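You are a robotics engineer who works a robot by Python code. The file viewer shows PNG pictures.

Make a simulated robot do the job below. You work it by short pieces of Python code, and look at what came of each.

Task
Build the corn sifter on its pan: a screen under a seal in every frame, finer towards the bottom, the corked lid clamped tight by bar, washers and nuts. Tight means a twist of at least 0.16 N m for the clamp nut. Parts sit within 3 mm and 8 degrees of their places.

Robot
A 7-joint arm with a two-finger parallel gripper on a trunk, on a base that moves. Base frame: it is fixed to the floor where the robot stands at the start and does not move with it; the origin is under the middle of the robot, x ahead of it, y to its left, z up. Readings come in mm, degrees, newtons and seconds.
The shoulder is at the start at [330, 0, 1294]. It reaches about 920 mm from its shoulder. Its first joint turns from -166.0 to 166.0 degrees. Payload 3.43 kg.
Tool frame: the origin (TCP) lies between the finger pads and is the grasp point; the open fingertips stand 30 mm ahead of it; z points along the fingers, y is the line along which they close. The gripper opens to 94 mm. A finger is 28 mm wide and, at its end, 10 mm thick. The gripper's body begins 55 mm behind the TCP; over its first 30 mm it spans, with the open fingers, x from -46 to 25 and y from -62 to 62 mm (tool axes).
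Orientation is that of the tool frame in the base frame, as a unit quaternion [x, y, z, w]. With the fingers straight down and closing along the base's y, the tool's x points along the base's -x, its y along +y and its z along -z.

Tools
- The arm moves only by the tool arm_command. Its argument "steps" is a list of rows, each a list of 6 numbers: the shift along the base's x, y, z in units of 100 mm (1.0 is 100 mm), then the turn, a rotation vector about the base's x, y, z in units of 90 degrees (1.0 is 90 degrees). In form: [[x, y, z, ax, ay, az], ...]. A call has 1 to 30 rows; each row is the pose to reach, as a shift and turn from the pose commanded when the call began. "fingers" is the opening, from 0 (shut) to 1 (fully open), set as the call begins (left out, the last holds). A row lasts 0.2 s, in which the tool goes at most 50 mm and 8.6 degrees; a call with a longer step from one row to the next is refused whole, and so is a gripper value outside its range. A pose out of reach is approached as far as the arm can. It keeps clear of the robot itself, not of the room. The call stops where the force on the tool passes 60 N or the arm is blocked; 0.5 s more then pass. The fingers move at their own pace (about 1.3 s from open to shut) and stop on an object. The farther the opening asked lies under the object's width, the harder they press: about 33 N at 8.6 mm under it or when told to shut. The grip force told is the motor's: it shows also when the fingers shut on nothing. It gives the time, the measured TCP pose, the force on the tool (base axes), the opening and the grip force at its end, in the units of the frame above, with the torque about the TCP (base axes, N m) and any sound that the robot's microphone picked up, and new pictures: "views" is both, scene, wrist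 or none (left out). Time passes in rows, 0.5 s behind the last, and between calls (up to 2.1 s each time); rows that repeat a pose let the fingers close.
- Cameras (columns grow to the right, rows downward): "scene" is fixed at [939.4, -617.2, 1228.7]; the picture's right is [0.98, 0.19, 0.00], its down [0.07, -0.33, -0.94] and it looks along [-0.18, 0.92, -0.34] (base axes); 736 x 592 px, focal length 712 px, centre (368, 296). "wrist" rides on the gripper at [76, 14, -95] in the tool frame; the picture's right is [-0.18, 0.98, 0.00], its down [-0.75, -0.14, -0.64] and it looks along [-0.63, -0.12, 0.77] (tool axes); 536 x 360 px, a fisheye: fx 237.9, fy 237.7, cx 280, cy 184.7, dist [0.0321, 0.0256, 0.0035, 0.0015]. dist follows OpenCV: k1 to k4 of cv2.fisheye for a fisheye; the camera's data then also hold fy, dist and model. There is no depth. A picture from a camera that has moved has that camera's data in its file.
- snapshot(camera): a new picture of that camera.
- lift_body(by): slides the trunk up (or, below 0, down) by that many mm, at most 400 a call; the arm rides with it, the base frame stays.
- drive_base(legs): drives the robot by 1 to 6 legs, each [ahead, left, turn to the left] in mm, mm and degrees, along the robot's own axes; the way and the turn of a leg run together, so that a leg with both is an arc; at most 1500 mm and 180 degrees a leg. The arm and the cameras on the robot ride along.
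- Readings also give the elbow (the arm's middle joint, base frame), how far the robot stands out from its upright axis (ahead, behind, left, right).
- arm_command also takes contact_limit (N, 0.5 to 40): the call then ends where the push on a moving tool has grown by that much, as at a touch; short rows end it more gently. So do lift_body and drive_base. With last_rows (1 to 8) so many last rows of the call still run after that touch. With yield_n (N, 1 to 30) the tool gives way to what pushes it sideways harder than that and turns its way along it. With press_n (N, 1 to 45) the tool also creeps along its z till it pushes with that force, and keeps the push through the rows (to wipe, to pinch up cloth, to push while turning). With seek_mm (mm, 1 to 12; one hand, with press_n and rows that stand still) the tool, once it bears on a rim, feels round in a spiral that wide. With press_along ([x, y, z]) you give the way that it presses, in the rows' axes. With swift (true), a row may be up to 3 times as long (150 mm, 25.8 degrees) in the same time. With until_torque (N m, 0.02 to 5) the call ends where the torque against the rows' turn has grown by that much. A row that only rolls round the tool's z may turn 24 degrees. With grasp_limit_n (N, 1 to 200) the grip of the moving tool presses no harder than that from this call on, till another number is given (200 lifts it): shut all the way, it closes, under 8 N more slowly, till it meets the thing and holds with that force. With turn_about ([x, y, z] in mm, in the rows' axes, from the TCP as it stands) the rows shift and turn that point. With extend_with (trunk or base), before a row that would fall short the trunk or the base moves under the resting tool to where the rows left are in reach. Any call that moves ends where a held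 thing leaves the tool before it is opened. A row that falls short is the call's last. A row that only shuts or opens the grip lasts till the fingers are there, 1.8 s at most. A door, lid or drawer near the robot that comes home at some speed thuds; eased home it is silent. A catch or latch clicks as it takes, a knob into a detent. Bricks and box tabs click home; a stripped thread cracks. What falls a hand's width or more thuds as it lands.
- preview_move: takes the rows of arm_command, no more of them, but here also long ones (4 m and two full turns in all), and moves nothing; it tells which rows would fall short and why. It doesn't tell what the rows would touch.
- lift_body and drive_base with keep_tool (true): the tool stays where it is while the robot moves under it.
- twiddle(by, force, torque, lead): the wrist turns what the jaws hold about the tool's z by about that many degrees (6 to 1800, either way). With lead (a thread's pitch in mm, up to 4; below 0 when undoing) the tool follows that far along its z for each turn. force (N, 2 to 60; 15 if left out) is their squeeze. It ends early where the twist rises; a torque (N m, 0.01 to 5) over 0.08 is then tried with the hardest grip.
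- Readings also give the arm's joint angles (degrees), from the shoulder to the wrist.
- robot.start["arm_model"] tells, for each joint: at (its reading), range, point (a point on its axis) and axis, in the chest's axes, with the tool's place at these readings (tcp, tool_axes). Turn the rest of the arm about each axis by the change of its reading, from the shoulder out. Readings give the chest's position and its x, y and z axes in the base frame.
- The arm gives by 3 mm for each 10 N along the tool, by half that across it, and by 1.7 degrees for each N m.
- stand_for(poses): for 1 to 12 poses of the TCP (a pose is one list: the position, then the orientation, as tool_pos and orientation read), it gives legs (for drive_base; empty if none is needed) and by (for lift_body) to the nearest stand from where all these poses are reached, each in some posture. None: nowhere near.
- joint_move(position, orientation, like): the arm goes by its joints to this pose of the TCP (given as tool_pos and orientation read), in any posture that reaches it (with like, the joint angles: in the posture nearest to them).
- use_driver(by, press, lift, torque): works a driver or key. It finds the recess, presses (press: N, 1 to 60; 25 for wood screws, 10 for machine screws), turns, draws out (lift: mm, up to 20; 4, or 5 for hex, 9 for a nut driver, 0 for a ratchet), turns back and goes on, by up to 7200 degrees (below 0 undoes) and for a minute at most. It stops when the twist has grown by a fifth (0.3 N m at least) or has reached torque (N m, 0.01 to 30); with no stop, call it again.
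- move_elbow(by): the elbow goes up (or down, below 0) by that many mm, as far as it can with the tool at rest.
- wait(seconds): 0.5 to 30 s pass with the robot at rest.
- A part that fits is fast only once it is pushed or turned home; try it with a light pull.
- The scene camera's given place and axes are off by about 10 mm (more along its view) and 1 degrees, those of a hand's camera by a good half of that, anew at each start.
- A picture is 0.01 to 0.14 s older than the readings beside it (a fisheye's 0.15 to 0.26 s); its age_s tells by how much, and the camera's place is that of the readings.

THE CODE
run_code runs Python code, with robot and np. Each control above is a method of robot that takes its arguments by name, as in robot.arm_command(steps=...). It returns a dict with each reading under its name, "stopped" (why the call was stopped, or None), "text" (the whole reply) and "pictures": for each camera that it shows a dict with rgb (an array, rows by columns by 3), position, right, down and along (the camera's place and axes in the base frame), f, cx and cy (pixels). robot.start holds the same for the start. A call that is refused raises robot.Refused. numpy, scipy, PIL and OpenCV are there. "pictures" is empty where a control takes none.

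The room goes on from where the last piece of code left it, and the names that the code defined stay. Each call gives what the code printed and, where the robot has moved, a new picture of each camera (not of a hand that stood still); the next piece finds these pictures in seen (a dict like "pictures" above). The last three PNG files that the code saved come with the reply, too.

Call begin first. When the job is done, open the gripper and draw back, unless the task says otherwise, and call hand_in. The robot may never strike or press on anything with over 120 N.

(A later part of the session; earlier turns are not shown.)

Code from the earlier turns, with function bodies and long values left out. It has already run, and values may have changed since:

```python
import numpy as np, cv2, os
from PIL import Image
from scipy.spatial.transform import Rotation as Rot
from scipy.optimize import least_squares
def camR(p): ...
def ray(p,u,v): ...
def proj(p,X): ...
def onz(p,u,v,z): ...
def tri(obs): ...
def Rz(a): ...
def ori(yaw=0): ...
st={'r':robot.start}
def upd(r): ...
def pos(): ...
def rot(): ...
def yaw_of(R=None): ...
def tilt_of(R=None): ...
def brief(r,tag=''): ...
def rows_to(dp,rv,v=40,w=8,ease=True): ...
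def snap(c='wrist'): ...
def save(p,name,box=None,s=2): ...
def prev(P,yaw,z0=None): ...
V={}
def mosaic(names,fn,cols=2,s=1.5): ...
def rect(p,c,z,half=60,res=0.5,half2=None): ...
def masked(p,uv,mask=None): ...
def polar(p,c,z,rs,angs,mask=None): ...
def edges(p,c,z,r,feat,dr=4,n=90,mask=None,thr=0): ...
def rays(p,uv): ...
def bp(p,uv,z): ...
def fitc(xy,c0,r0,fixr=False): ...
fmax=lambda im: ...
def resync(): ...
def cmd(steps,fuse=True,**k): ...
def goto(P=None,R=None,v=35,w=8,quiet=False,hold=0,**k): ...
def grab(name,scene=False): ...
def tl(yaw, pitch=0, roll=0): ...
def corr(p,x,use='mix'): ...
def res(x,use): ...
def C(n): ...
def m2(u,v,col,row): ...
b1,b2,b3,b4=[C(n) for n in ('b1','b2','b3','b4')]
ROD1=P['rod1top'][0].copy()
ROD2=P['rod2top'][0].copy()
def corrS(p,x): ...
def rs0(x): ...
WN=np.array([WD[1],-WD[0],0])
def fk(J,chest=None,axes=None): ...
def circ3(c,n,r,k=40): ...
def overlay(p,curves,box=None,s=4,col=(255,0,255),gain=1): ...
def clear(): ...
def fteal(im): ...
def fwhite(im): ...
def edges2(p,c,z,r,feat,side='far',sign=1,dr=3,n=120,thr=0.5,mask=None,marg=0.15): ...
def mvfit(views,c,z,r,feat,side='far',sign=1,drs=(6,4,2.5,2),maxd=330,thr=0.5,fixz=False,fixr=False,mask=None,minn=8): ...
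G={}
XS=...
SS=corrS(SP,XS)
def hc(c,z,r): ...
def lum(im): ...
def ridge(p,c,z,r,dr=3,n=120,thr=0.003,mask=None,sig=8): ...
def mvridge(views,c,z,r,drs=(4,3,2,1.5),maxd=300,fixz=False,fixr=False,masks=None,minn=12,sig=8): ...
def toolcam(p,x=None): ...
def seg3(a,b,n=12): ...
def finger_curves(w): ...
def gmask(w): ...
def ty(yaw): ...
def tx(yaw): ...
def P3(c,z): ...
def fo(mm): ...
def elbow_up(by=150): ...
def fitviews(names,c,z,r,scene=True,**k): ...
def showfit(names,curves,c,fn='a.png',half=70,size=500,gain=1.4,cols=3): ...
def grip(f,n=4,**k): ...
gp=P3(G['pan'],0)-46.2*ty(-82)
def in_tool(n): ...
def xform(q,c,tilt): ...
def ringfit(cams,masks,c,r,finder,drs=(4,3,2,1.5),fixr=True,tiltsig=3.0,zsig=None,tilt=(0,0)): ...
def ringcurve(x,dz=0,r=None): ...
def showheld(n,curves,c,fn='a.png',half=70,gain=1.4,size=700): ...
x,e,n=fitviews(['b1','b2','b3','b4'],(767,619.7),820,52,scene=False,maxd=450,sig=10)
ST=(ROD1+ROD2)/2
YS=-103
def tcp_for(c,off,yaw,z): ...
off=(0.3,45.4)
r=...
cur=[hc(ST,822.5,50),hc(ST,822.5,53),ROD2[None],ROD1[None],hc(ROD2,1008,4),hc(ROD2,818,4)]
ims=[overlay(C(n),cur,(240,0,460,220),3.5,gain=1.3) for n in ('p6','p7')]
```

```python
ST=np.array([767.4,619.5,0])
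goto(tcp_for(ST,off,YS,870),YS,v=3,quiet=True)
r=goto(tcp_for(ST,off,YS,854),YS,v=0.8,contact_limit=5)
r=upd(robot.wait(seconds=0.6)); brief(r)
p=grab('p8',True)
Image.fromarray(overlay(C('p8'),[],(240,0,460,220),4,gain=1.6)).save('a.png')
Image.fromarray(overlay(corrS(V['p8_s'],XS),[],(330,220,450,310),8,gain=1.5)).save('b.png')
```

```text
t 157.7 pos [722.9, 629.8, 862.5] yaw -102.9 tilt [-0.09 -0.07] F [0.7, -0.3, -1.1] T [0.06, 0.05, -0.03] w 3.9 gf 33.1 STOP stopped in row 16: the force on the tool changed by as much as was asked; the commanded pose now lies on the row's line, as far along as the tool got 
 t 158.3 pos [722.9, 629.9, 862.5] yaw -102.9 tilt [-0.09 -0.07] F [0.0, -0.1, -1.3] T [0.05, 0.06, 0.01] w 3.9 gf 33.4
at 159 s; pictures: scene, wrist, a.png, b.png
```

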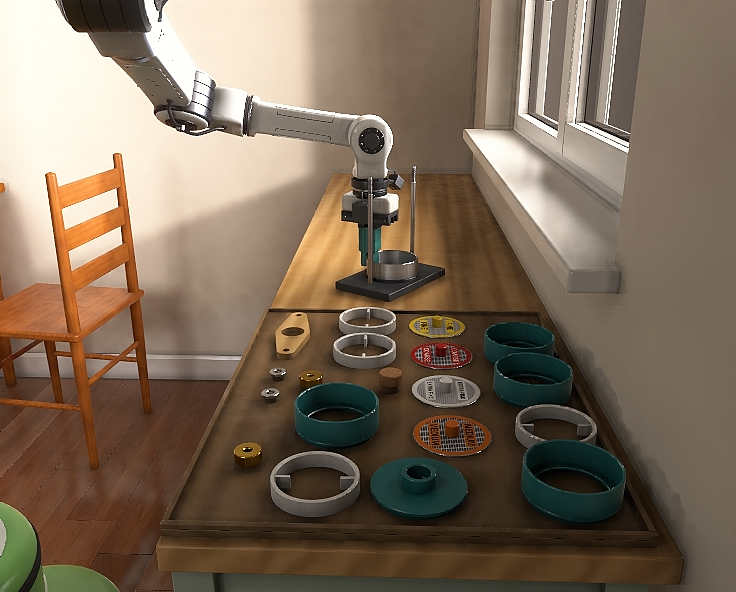

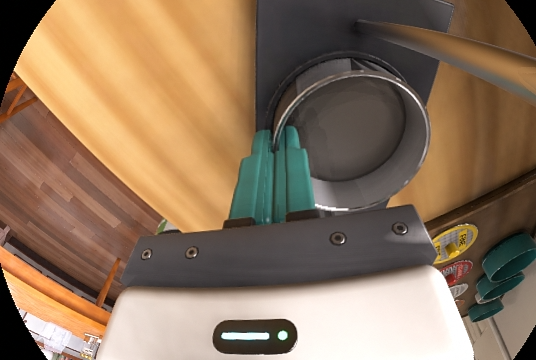

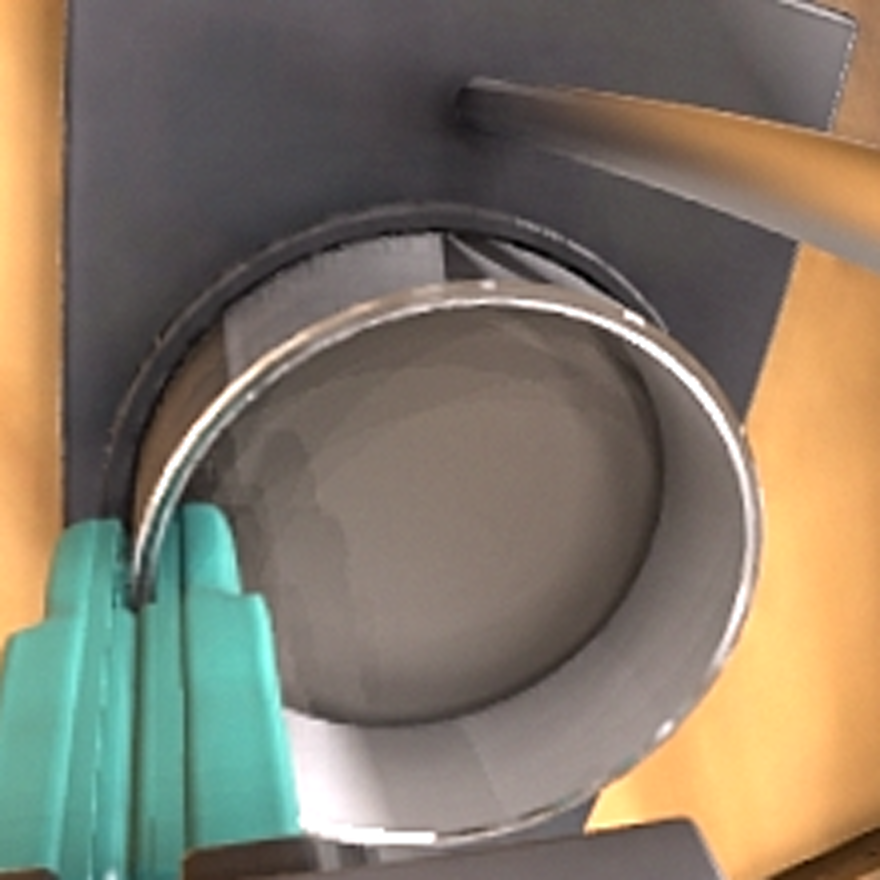

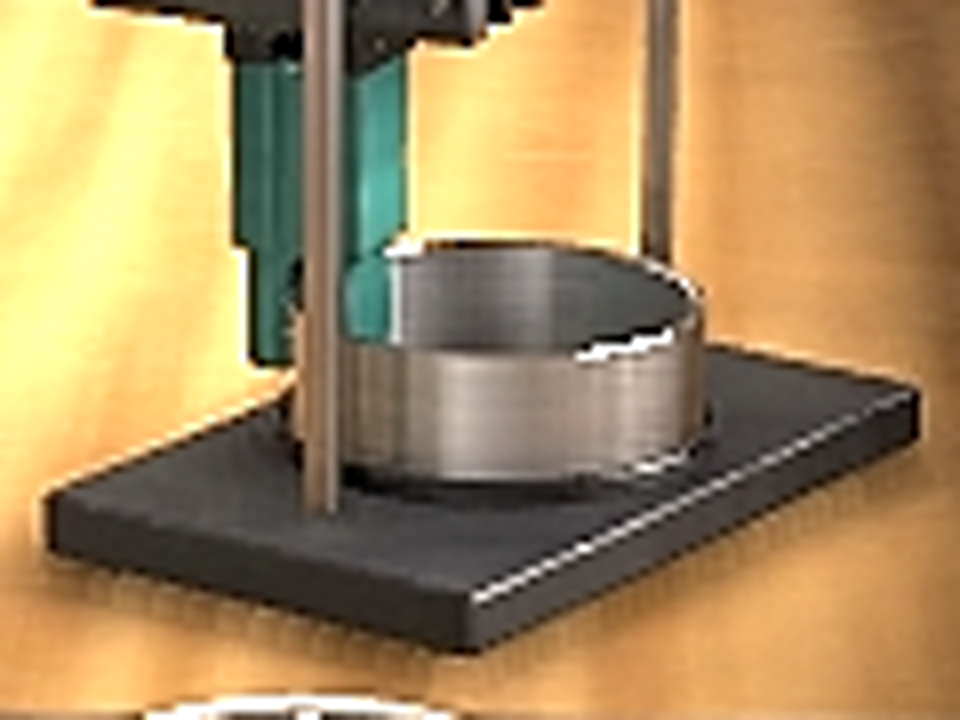

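```python
print(tri([(C('p6'),240+553/3.5-.5,17/3.5-.5),(C('p7'),240+(1478-770)/3.5-.5,19/3.5-.5),(C('p8'),240+857/4-.5,17/4-.5),(SS,330+919/8-.5,220+389/8-.5)]))
print(tri([(b1,*m2(372,110,0,0)),(b2,*m2(1203,103,1,0)),(b3,*m2(468,725,0,1)),(b4,*m2(1318,640,1,1)),(SS,330+473/8-.5,220+600/8-.5)]))
print(tri([(b1,*m2(420,5,0,0)),(b2,*m2(1313,80,1,0)),(b3,*m2(366,717,0,1)),(b4,*m2(1238,709,1,1)),(SS,330+45/8-.5,220+497/8-.5)]))
def nudge(d,n=3,hold=3,tag='',**k):
    rows=[list(np.array(d,float)*f/100)+[0,0,0] for f in np.arange(1,n+1)/n]; rows+=[rows[-1]]*hold
    r=cmd(rows,fuse=False,**k); brief(r,tag); return r
nudge((0,0,-1.5)); nudge((0,0,-1))
```

```text
(array([861.35, 677.97, 816.34]), [np.float64(0.6762288851731263), np.float64(0.31779965354708006), np.float64(0.9164041777696745), np.float64(0.10048204615503108)])
(array([778.2 , 509.29, 815.71]), [np.float64(1.5501055705187985), np.float64(1.986269145170941), np.float64(0.19557923426262616), np.float64(0.49932880560603327), np.float64(1.2498406849582613)])
(array([673.06, 560.24, 816.52]), [np.float64(1.9167013031770093), np.float64(0.9214103730113098), np.float64(0.8735377369576826), np.float64(1.2613440017081856), np.float64(0.0822738443826165)])
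 t 160.1 pos [722.8, 630.1, 862.3] yaw -102.9 tilt [0. 0.] F [-1.1, -0.5, 3.2] T [-0.02, 0.02, -0.05] w 3.9 gf 33.1   
 t 161.4 pos [722.8, 630.1, 862.3] yaw -102.9 tilt [0. 0.] F [-0.5, -1.6, 3.3] T [-0.02, 0.0, 0.0] w 3.9 gf 33.3
at 161 s; pictures: scene, wrist
```

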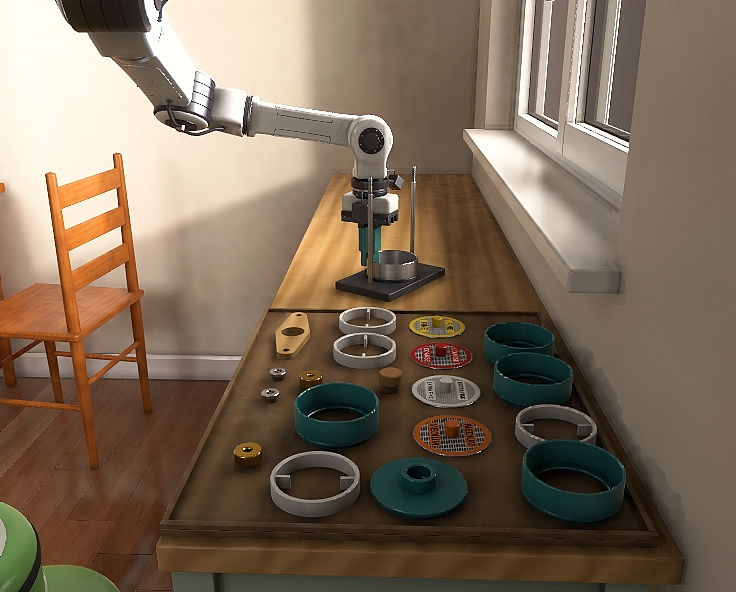

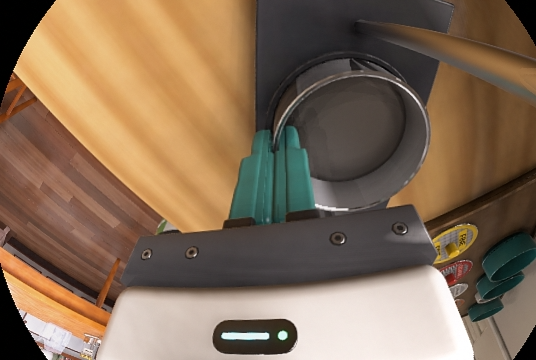

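```python
ey=ty(YS); ex=tx(YS)
nudge(ey*1.5,tag='+y'); nudge(ey*1.0,tag='+y'); nudge(-ey*2.5,tag='0'); nudge(-ey*2.0,tag='-y'); nudge(ey*2.0,tag='0')
```

```text
+y t 162.7 pos [722.8, 630.1, 862.3] yaw -102.9 tilt [0. 0.] F [-4.0, 0.0, 6.1] T [-0.06, 0.02, -0.05] w 3.9 gf 32.8   
+y t 164.0 pos [722.9, 630.1, 862.3] yaw -102.8 tilt [0. 0.] F [-6.9, -0.4, 6.7] T [0.02, 0.02, 0.0] w 3.9 gf 33.1   
0 t 165.3 pos [722.8, 630.1, 862.3] yaw -102.9 tilt [-0.07  0.09] F [-1.2, -1.4, 5.2] T [-0.01, 0.04, -0.05] w 3.9 gf 32.8   
-y t 166.6 pos [722.7, 630.2, 862.3] yaw -102.9 tilt [0.09 0.07] F [1.4, -0.8, 5.9] T [-0.03, 0.0, -0.03] w 3.9 gf 33.1   
0 t 167.9 pos [722.8, 630.2, 862.3] yaw -102.9 tilt [-0.07  0.09] F [-1.0, -0.7, 5.4] T [-0.01, 0.03, 0.0] w 3.9 gf 32.9
at 168 s; pictures: scene, wrist
```

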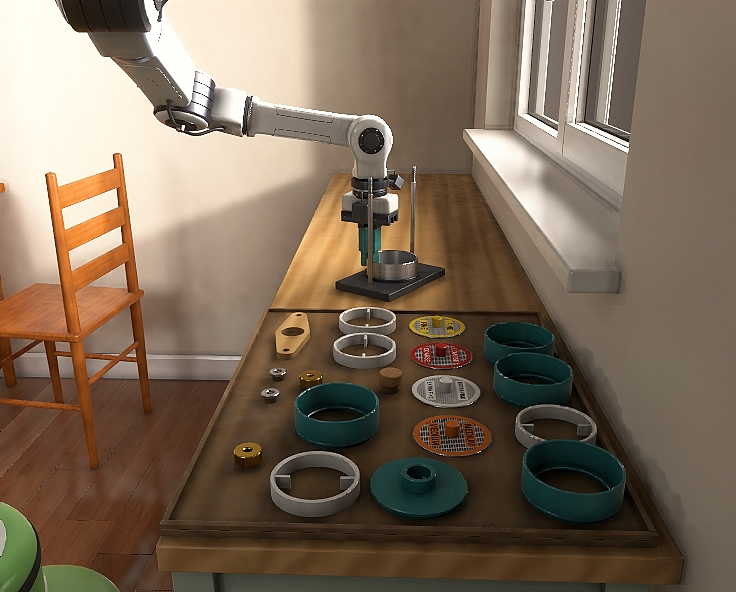

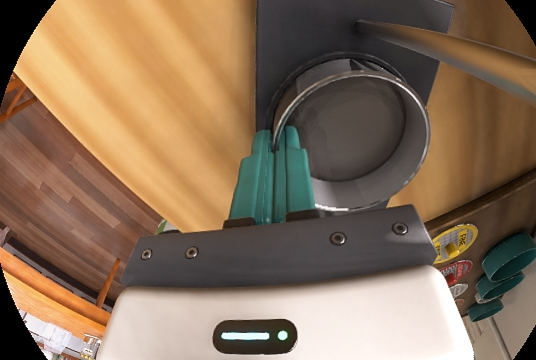

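```python
nudge((0,0,2.0),tag='relax')
grip(fo(18)); resync()
grab('p9',True)
c0=st['cp'].copy()
goto(P3(c0,900),YS,v=8,quiet=True); grab('p10',True)
goto(P3(c0,1070),YS,v=30,quiet=True)
goto((780,590,1070),YS,quiet=True);
goto((770,600,1060),-160,quiet=True,fingers=1); print(clear()); grab('p11',True)
goto((770,600,1060),-90,quiet=True);goto((770,600,1060),-26,quiet=True); grab('p12',True)
goto((760,600,1060),50,quiet=True); grab('p13',True)
x,e,n=fitviews(['p9','p10','p11','p12','p13'],ST,851,47,scene='p13_s',maxd=400); print(x,e,n)
showfit(['p9','p10','p11','p12','p13','p13_s'],[],x,half=65,gain=1.6)
```

```text
relax t 169.2 pos [722.8, 630.2, 862.3] yaw -102.9 tilt [-0.07  0.09] F [-1.0, -0.2, 0.4] T [-0.01, -0.01, 0.0] w 3.9 gf 33.0   
grip t 170.6 pos [723.2, 629.8, 859.9] yaw -102.9 tilt [-0.07  0.09] F [-1.1, -0.3, -0.1] T [0.02, -0.02, -0.01] w 19.2 gf 0.0   
({'wall': 220, 'rod': 214}, [440.2, 615.7, 1242.4], [-74.8, 81.7, 86.6, 98.1, -82.1, -94.4, 162.4])
[766.43 618.8  849.96  46.82] 0.27 6
at 186 s; pictures: scene, wrist, a.png
```

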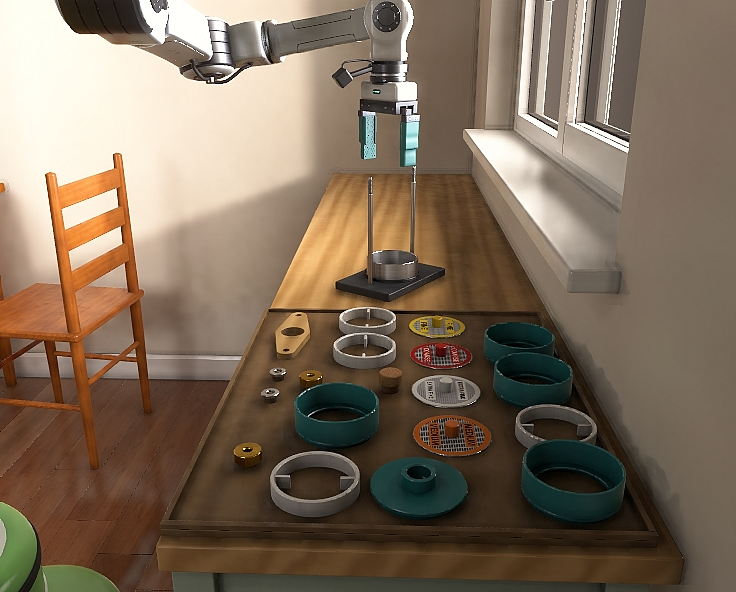

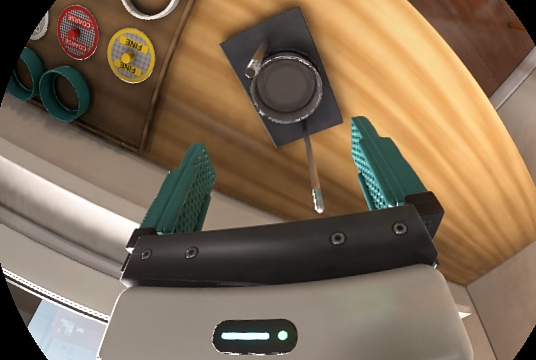

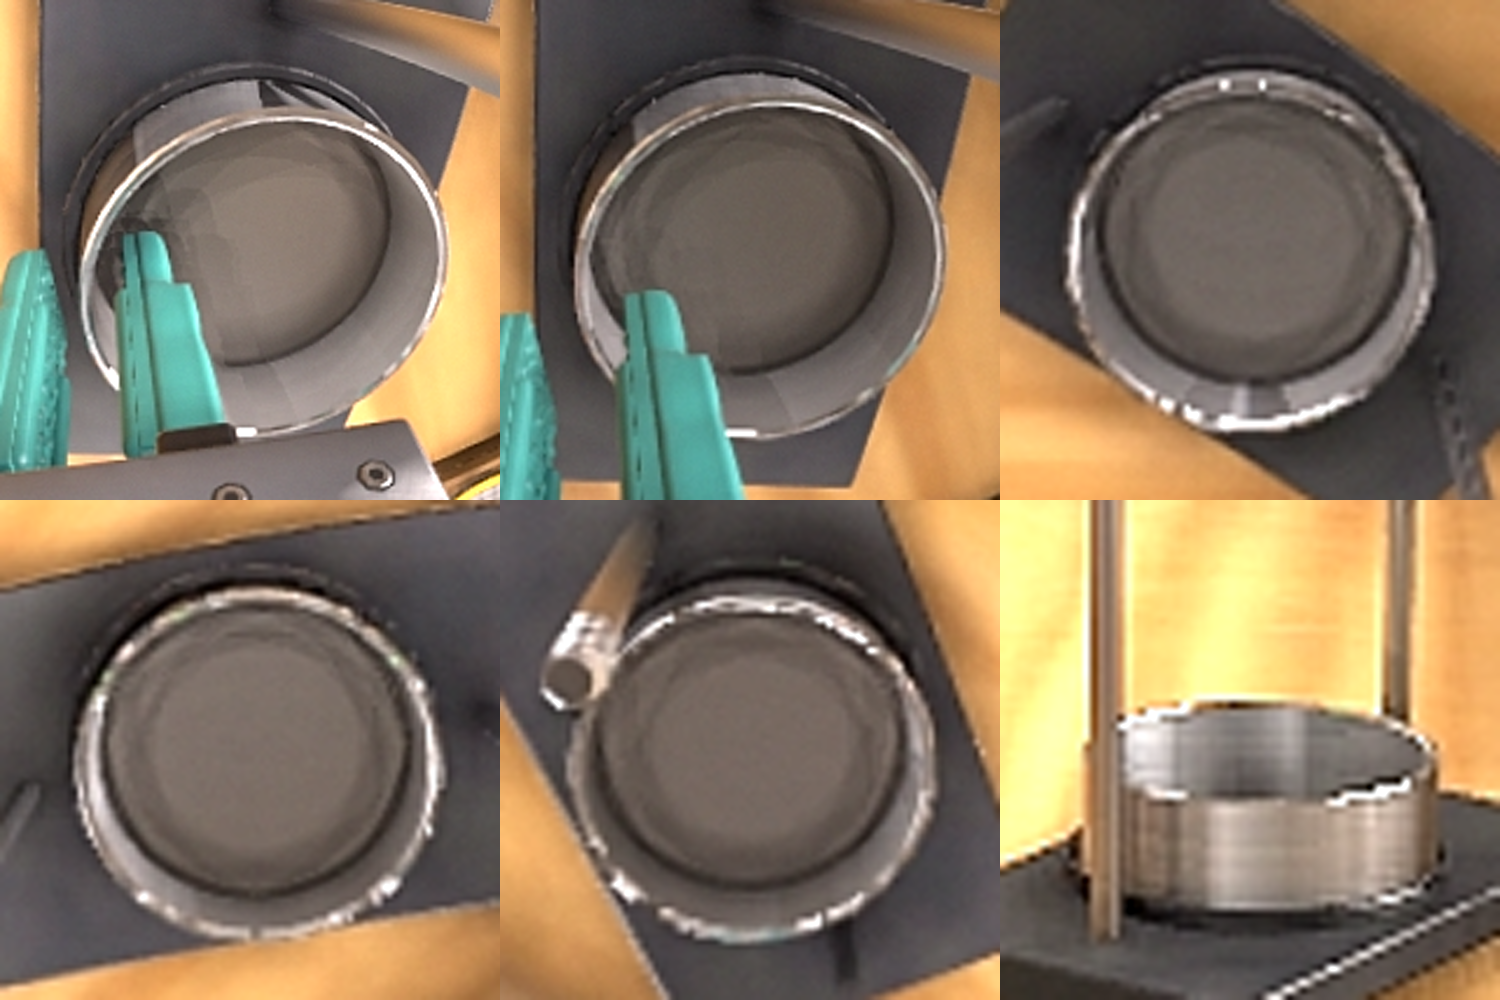

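```python
STK=[x.copy()]
def cmd(steps,fuse=True,**k):
    r=upd(robot.arm_command(steps=[[float(x) for x in s] for s in steps],**k))
    l=np.array(steps[-1],float)
    cp=st['cp']+l[:3]*100; cR=Rot.from_rotvec(np.radians(l[3:]*90))*st['cR']
    special=any(a in k for a in ('press_n','yield_n','turn_about','seek_mm'))
    if r['stopped'] and "row's line" in r['stopped'] and not special and np.linalg.norm(l[:3])>1e-6 and np.linalg.norm(l[3:])<0.02 and 'last_rows' not in k:
        d=l[:3]/np.linalg.norm(l[:3]); st['cp']=st['cp']+d*((pos()-st['cp'])@d); st['err']=None; st['n']=2
    elif r['stopped'] or special or np.linalg.norm(cp-pos())>8: resync(); st['err']=None
    else:
        st['cp'],st['cR']=cp,cR; st['err']=(pos()-cp,np.degrees((rot()*cR.inv()).as_rotvec()))
        if fuse and np.linalg.norm(r['force'])<3.5:
            st['n']=min(st['n']+1,8); g=1/st['n']
            st['cp']=cp+g*(pos()-cp); st['cR']=Rot.from_rotvec(g*(rot()*cR.inv()).as_rotvec())*cR
    return r
class Halt(Exception): pass
def go(*a,**k):
    k.setdefault('quiet',True); r=goto(*a,**k)
    if r['stopped'] or 'short' in r['text']: brief(r); raise Halt(r['text'])
    return r
def hover_frame(k,tag):
    gp=P3(G[k],0)-46*ty(-82)
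    go((min(gp[0]-70,880),gp[1],960),-82,fingers=fo(22)); elbow_up(120); 
    go(P3(gp-WN*25,915),-82,v=20); c=clear(); print(c)
    if c[0]['wall']<40: raise Halt('wall')
    go(P3(gp,892),-82,v=10); print(clear())
    grab(tag,True); x,e,n=fitviews([tag],G[k],843.5,46.4,scene=False,fixz=True,fixr=True); print(k,G[k],x,e)
    return x
go((790,470,1080),-20); go((820,380,1060),-82)
x=hover_frame('fD','f1a')
showfit(['f1a'],[hc(x,x[2],x[3])],x)
```

```text
({'wall': 55, 'rod': 189}, [722.1, 512.9, 1263.2], [-26.5, 85.2, 115.3, 91.0, -84.1, -65.0, 40.0])
({'wall': 34, 'rod': 180}, [735.2, 499.0, 1248.4], [-23.8, 82.6, 115.6, 83.5, -84.7, -63.9, 44.3])
fD [994.56 303.84 843.31  46.43] [993.1  304.26 843.5   46.4 ] 0.33
at 196 s; pictures: scene, wrist, a.png
```

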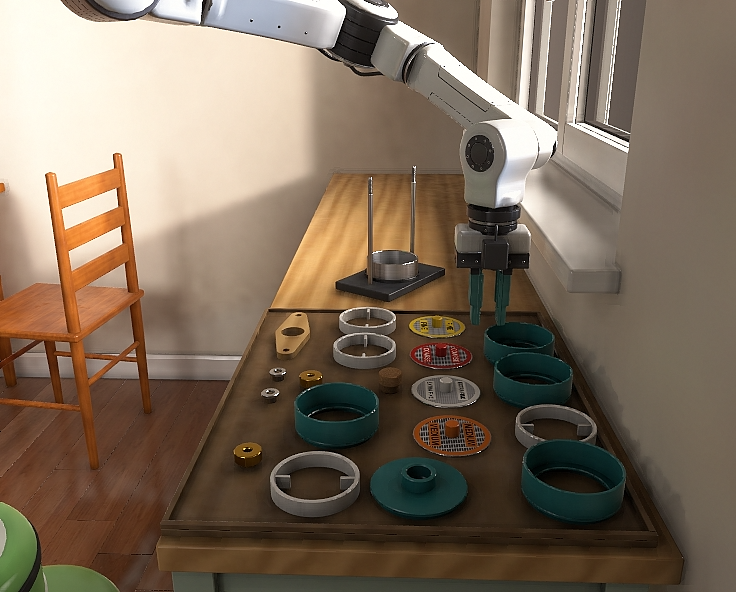

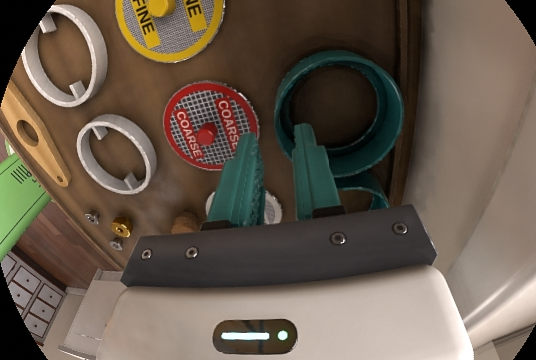

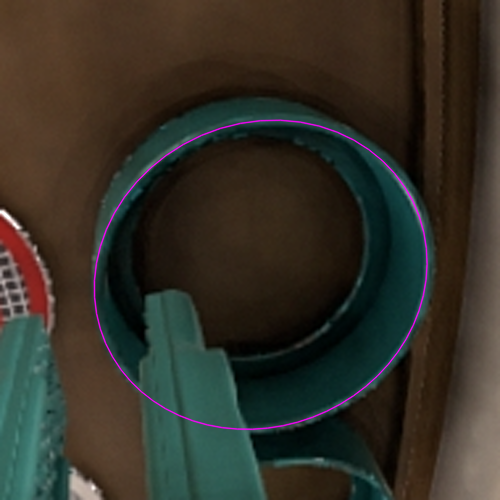

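```python
def pick_frame(k,tag):
    gp=P3(G[k],0)-45.8*ty(-82)
    go(P3(gp,879),-82,v=10)
    go(P3(gp,853),-82,v=4,contact_limit=4); print(clear())
    r=grip(0)
    if not 2.5<r['grip_width']<7: raise Halt('grip')
    go(P3(gp,860),-82,v=3); go(P3(gp,900),-82,v=12)
    go(P3(gp-WN*80,915),-82,v=25)
pick_frame('fD','f1')
go((830,420,990),-82); brief(st['r'])
grab('f1b',True)
for cams in (['f1b'],['f1b','f1b_s']):
    x,e,k=ringfit([in_tool(c) for c in cams],[gmask(3.9),None],(0,45.4,10),46.4,ridge); print(x,e,k)
showheld('f1b',[],x,size=900,gain=1.5)
```

```text
({'wall': 34, 'rod': 158}, [731.8, 486.7, 1222.1], [-22.4, 78.7, 117.4, 79.0, -82.8, -61.2, 45.7])
grip t 199.6 pos [949.7, 297.6, 853.5] yaw -82.0 tilt [0.08 0.09] F [-0.2, 0.8, 0.0] T [0.01, 0.0, 0.01] w 4.2 gf 33.3   
 t 204.9 pos [829.4, 418.1, 990.6] yaw -82.0 tilt [-0.09  0.08] F [0.6, -0.5, -1.8] T [0.01, 0.05, -0.03] w 4.2 gf 33.1   
[ 0.88 45.8   8.33  0.78 -0.25 46.4 ] 0.13 [68]
[ 0.66 46.05  9.22  0.09 -0.58 46.4 ] 0.16 [68, 57]
at 205 s; pictures: scene, wrist, a.png
```

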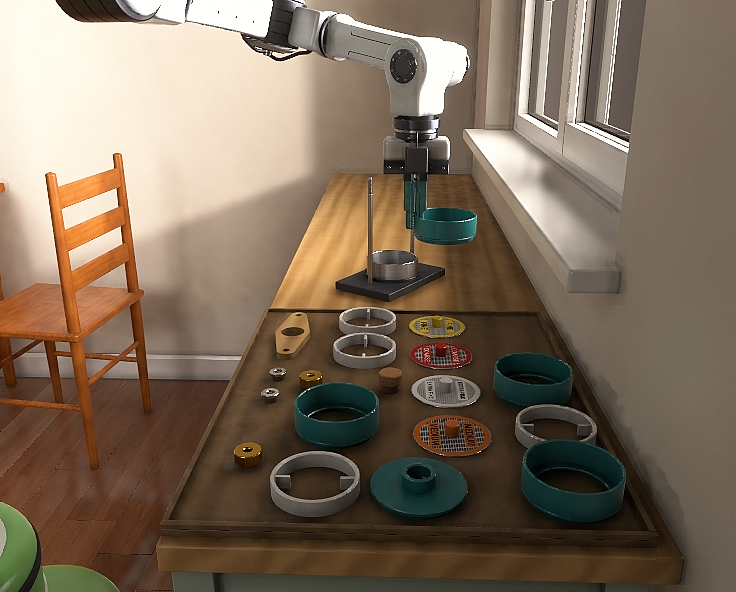

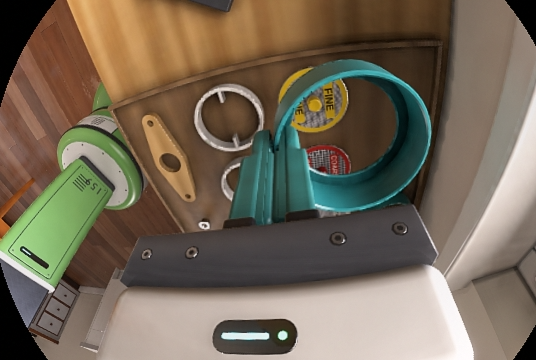

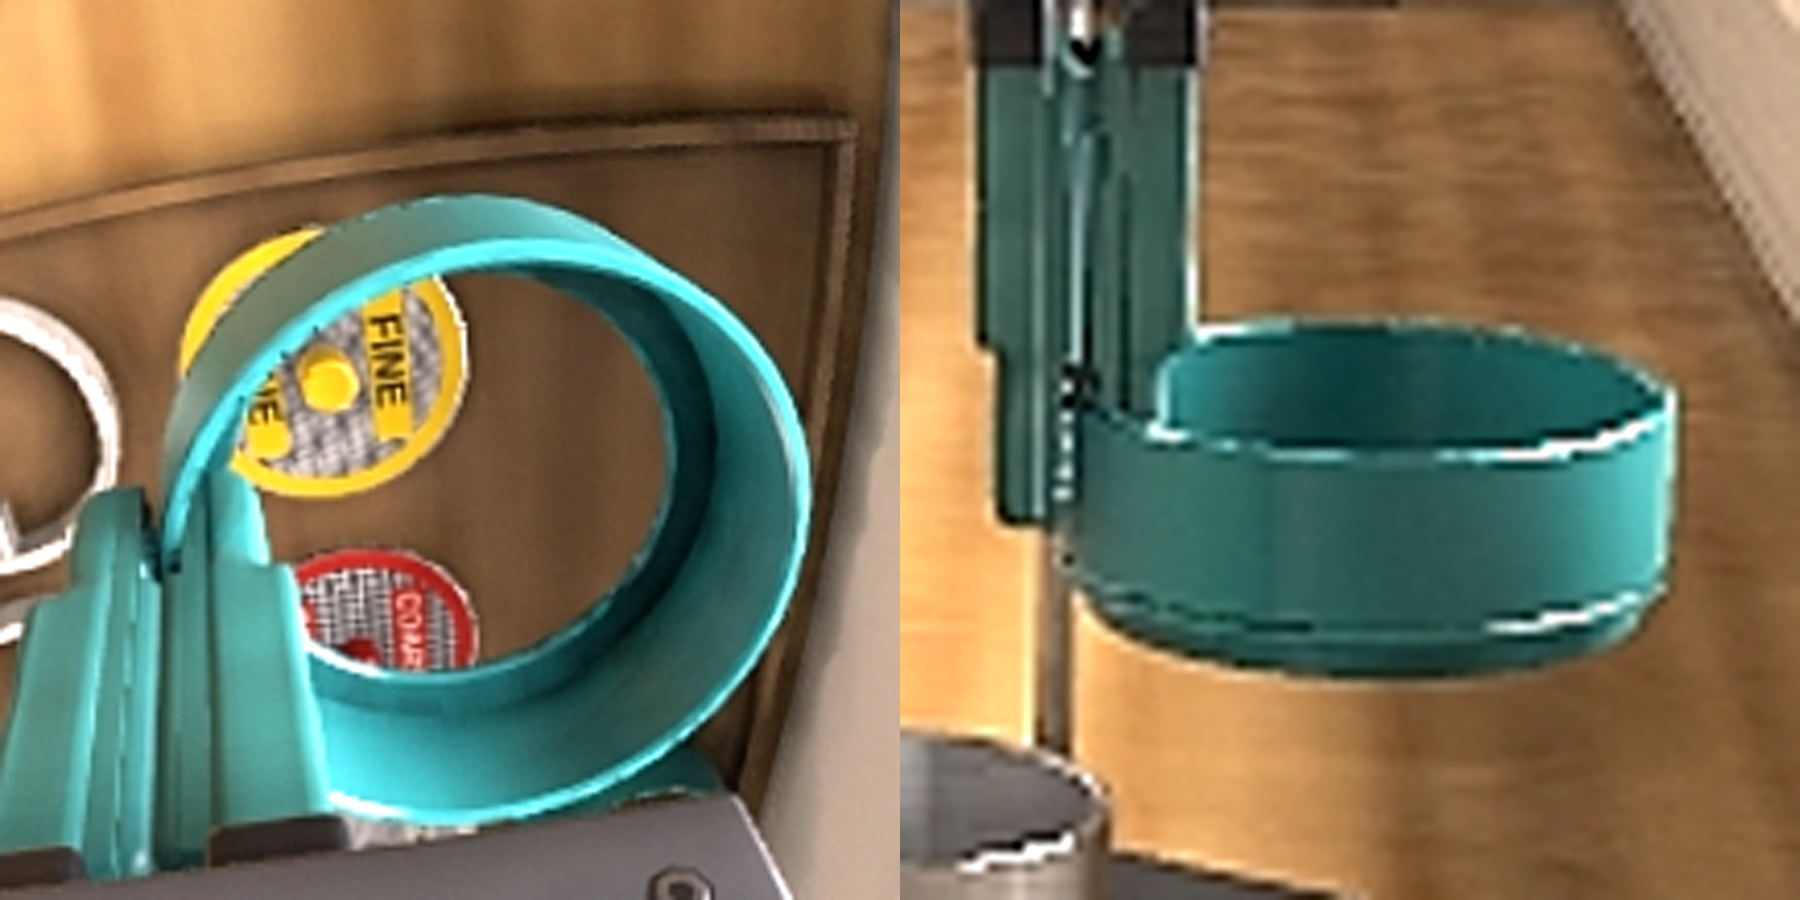

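```python
off=(0.4,45.9)
SC=np.array([766.7,619.1,0])
def to_stack(off,yaw,zh,ztop=1085):
    c=st['cp']
    go((min(c[0],830),min(c[1],430),ztop),yaw)
    go(tcp_for(SC,off,yaw,ztop),yaw)
    go(tcp_for(SC,off,yaw,1060),yaw,v=15)
    go(tcp_for(SC,off,yaw,zh),yaw,v=5,contact_limit=4); brief(st['r']); print(st['err'],clear())
to_stack(off,YS,925); grab('f1c',True)
go(tcp_for(SC,off,YS,900),YS,v=5,contact_limit=4); grab('f1d',True); brief(st['r'])
cur=[hc(SC,849.5,48),hc(SC,849.5,45)]
ims=[overlay(C(n),cur,(250,20,450,220),4,gain=1.2) for n in ('f1c','f1d')]
mosaic(ims,'a.png',2,1)
Image.fromarray(overlay(corrS(V['f1d_s'],XS),[],(340,200,450,300),8,gain=1.3)).save('b.png')
```

```text
t 215.2 pos [722.0, 628.8, 924.3] yaw -102.9 tilt [-0.09 -0.07] F [-0.5, -0.8, -1.6] T [-0.02, 0.05, 0.01] w 4.2 gf 32.9   
(array([ 0.11, -0.24, -0.7 ]), array([-0.07,  0.09,  0.09])) ({'wall': 282, 'rod': 97}, [398.8, 587.8, 1174.4], [-82.6, 69.1, 96.7, 92.6, -68.7, -84.6, 115.6])
 t 217.5 pos [721.8, 629.2, 901.1] yaw -102.9 tilt [-0.07  0.09] F [0.3, 0.8, -1.1] T [-0.01, 0.04, 0.0] w 4.2 gf 33.5
at 218 s; pictures: scene, wrist, a.png, b.png
```

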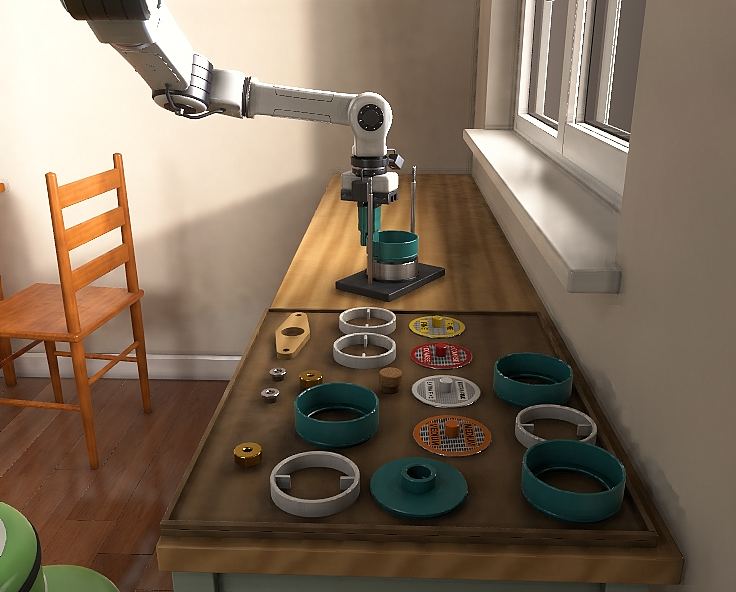

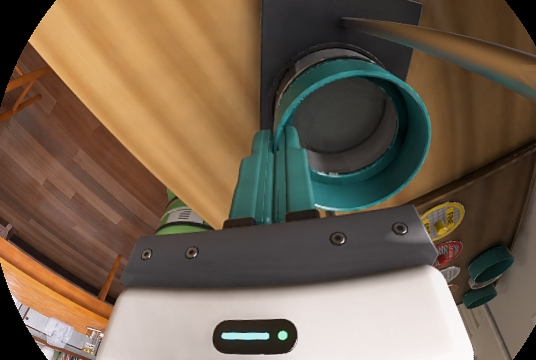

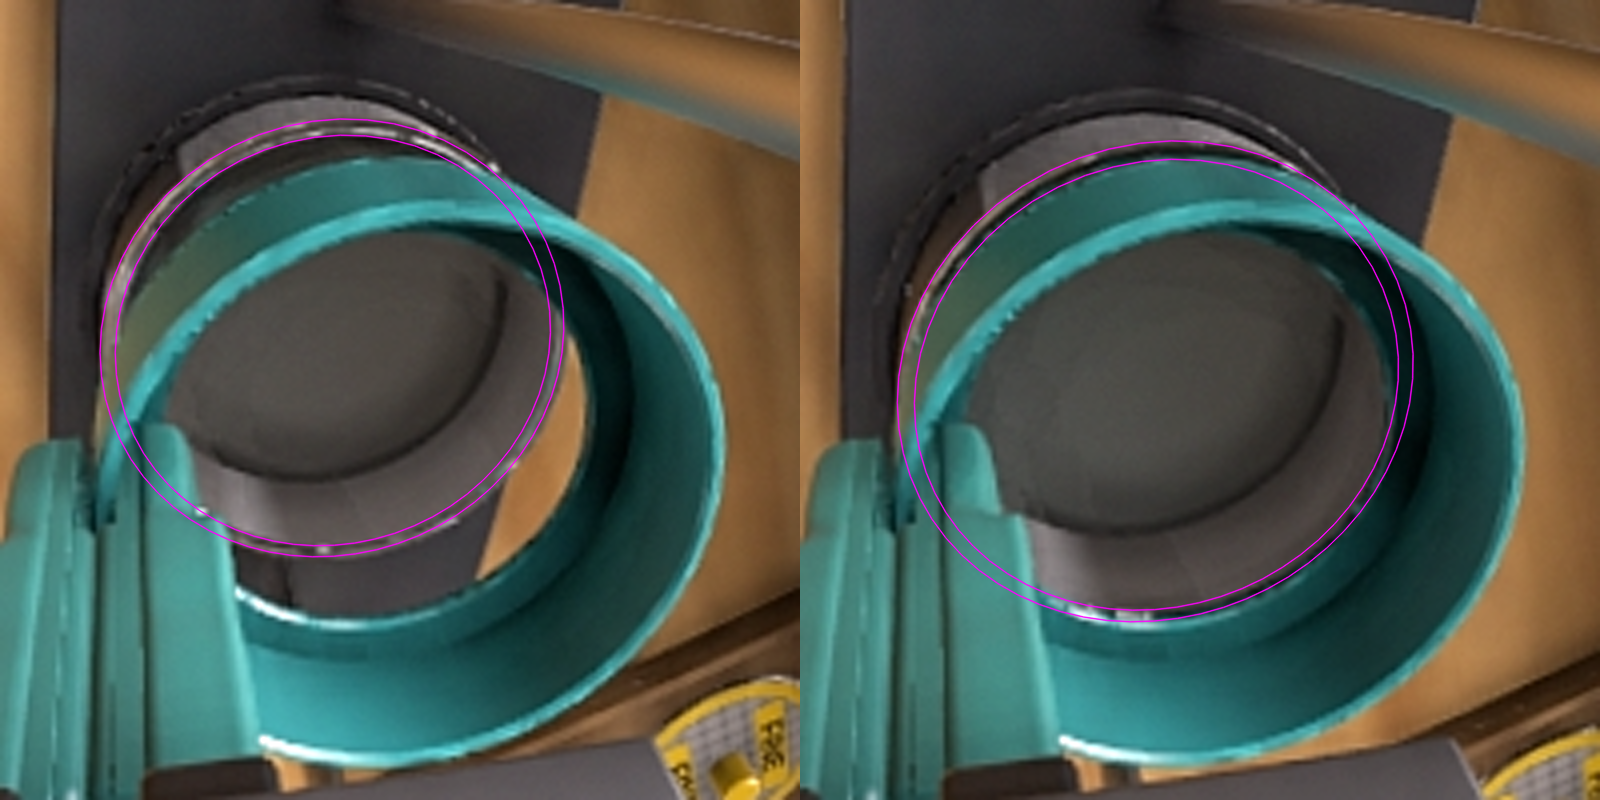

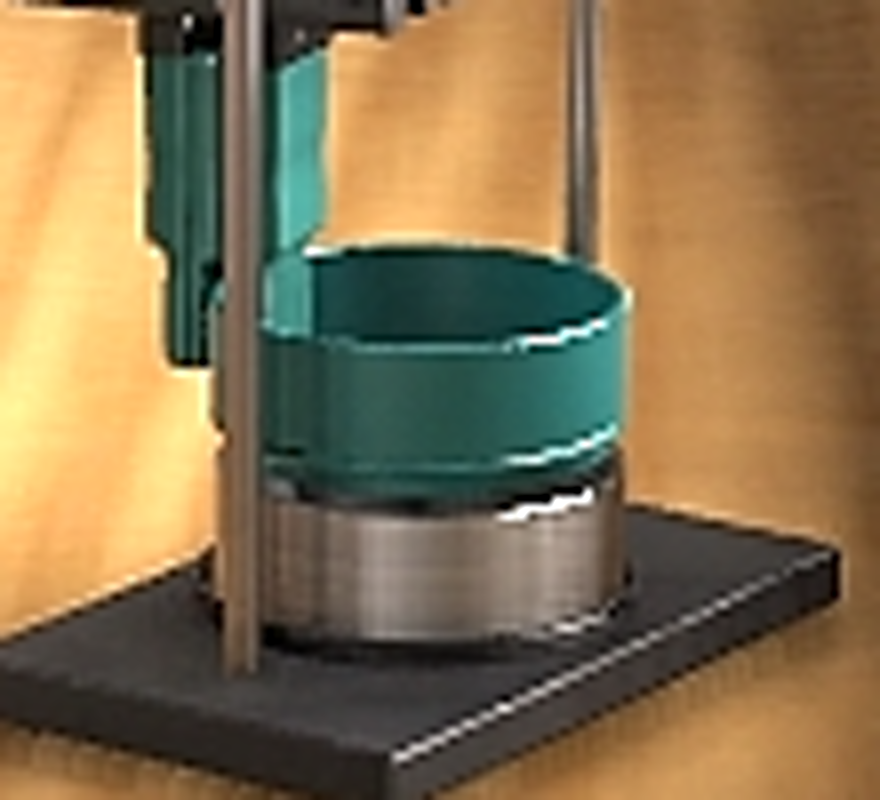

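```python
r=goto(tcp_for(SC,off,YS,880),YS,v=0.8,contact_limit=6)
r=nudge((0,0,-1.5),tag='press')
grab('f1e',True)
Image.fromarray(overlay(corrS(V['f1e_s'],XS),[],(340,200,450,300),8,gain=1.3)).save('b.png')
```

```text
t 221.3 pos [722.1, 629.8, 891.7] yaw -102.9 tilt [-0.07  0.09] F [0.0, -0.8, -1.3] T [0.0, 0.07, 0.01] w 4.2 gf 33.0 STOP stopped in row 16: the force on the tool changed by as much as was asked; the commanded pose now lies on the row's line, as far along as the tool got 
press t 222.5 pos [723.2, 628.7, 891.2] yaw -102.9 tilt [0.09 0.07] F [-0.4, -0.8, 3.4] T [0.08, 0.0, -0.01] w 4.2 gf 32.9
at 223 s; pictures: scene, wrist, b.png
```

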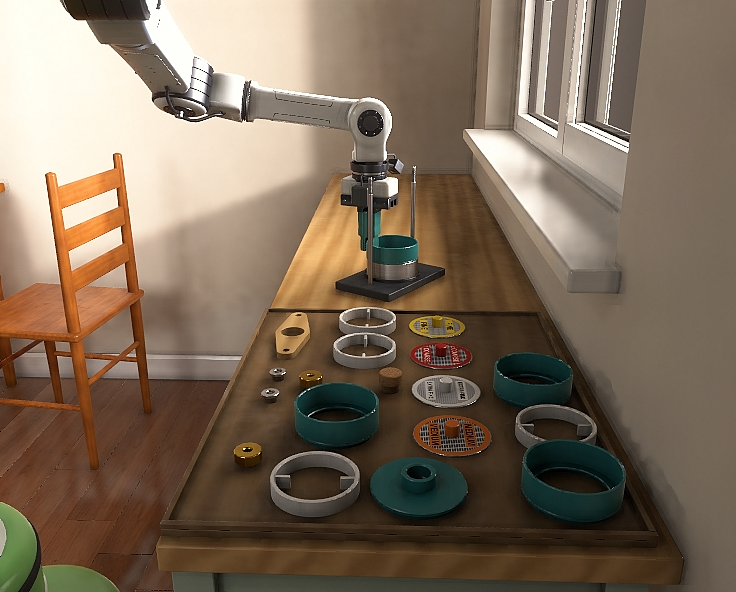

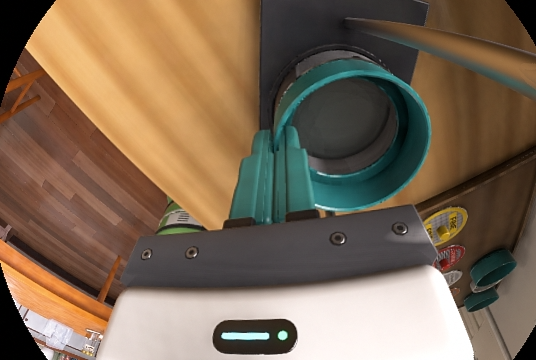

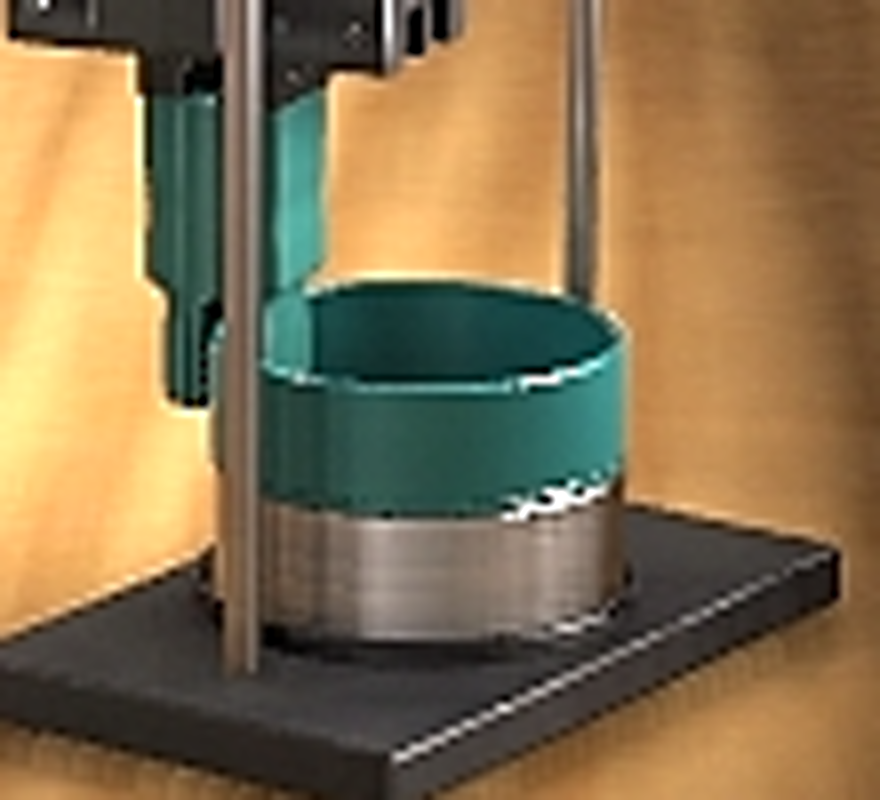

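```python
nudge((0,0,1.2),tag='relax')
grip(fo(18))
grab('f1f',True)
c0=st['cp'].copy()
go(P3(c0,930),YS,v=8); grab('f1g',True)
ims=[overlay(corrS(V[n],XS),[],(360,225,430,290),12,gain=1.3) for n in ('f1e_s','f1g_s')]
mosaic(ims,'b.png',2,1)
def worldring(names,c,r,finder=ridge,**k):
    cams=[(corrS(V[n],XS) if n.endswith('_s') else C(n)) for n in names]; ms=[None if n.endswith('_s') else gmask(V[n]['w']) for n in names]
    return ringfit(cams,ms,c,r,finder,**k)
print(worldring(['f1f','f1g','f1g_s'],P3(SC,880),46.4))
for n in ('f1d','f1e','f1f'): print(n,ringfit([in_tool(n)],[gmask(V[n]['w'])],(0,45.4,10),46.4,ridge,tiltsig=.5))
ims=[overlay(C(n),[],(250,20,450,220),4,gain=1.2) for n in ('f1f','f1g')]
mosaic(ims,'a.png',2,1)
```

```text
relax t 224.3 pos [723.3, 628.8, 891.3] yaw -102.9 tilt [ 0.16 -0.02] F [-0.7, -0.9, 1.0] T [0.04, -0.01, 0.02] w 4.2 gf 32.8   
grip t 225.7 pos [723.4, 629.0, 890.9] yaw -102.9 tilt [ 0.16 -0.02] F [-0.8, 0.1, -0.2] T [-0.03, -0.03, 0.03] w 19.1 gf 0.1   
(array([767.21, 618.93, 881.7 ,   0.81,  -1.98,  46.4 ]), 0.51, [72, 86, 55])
f1d (array([-1.55, 47.29, 15.47, -5.85, -0.09, 46.4 ]), 0.37, [70])
f1e (array([-0.25, 45.62, 12.03, -4.48,  1.07, 46.4 ]), 0.36, [71])
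f1f (array([-0.91, 46.23, 13.09, -5.37,  0.59, 46.4 ]), 0.38, [74])
at 228 s; pictures: scene, wrist, b.png, a.png
```

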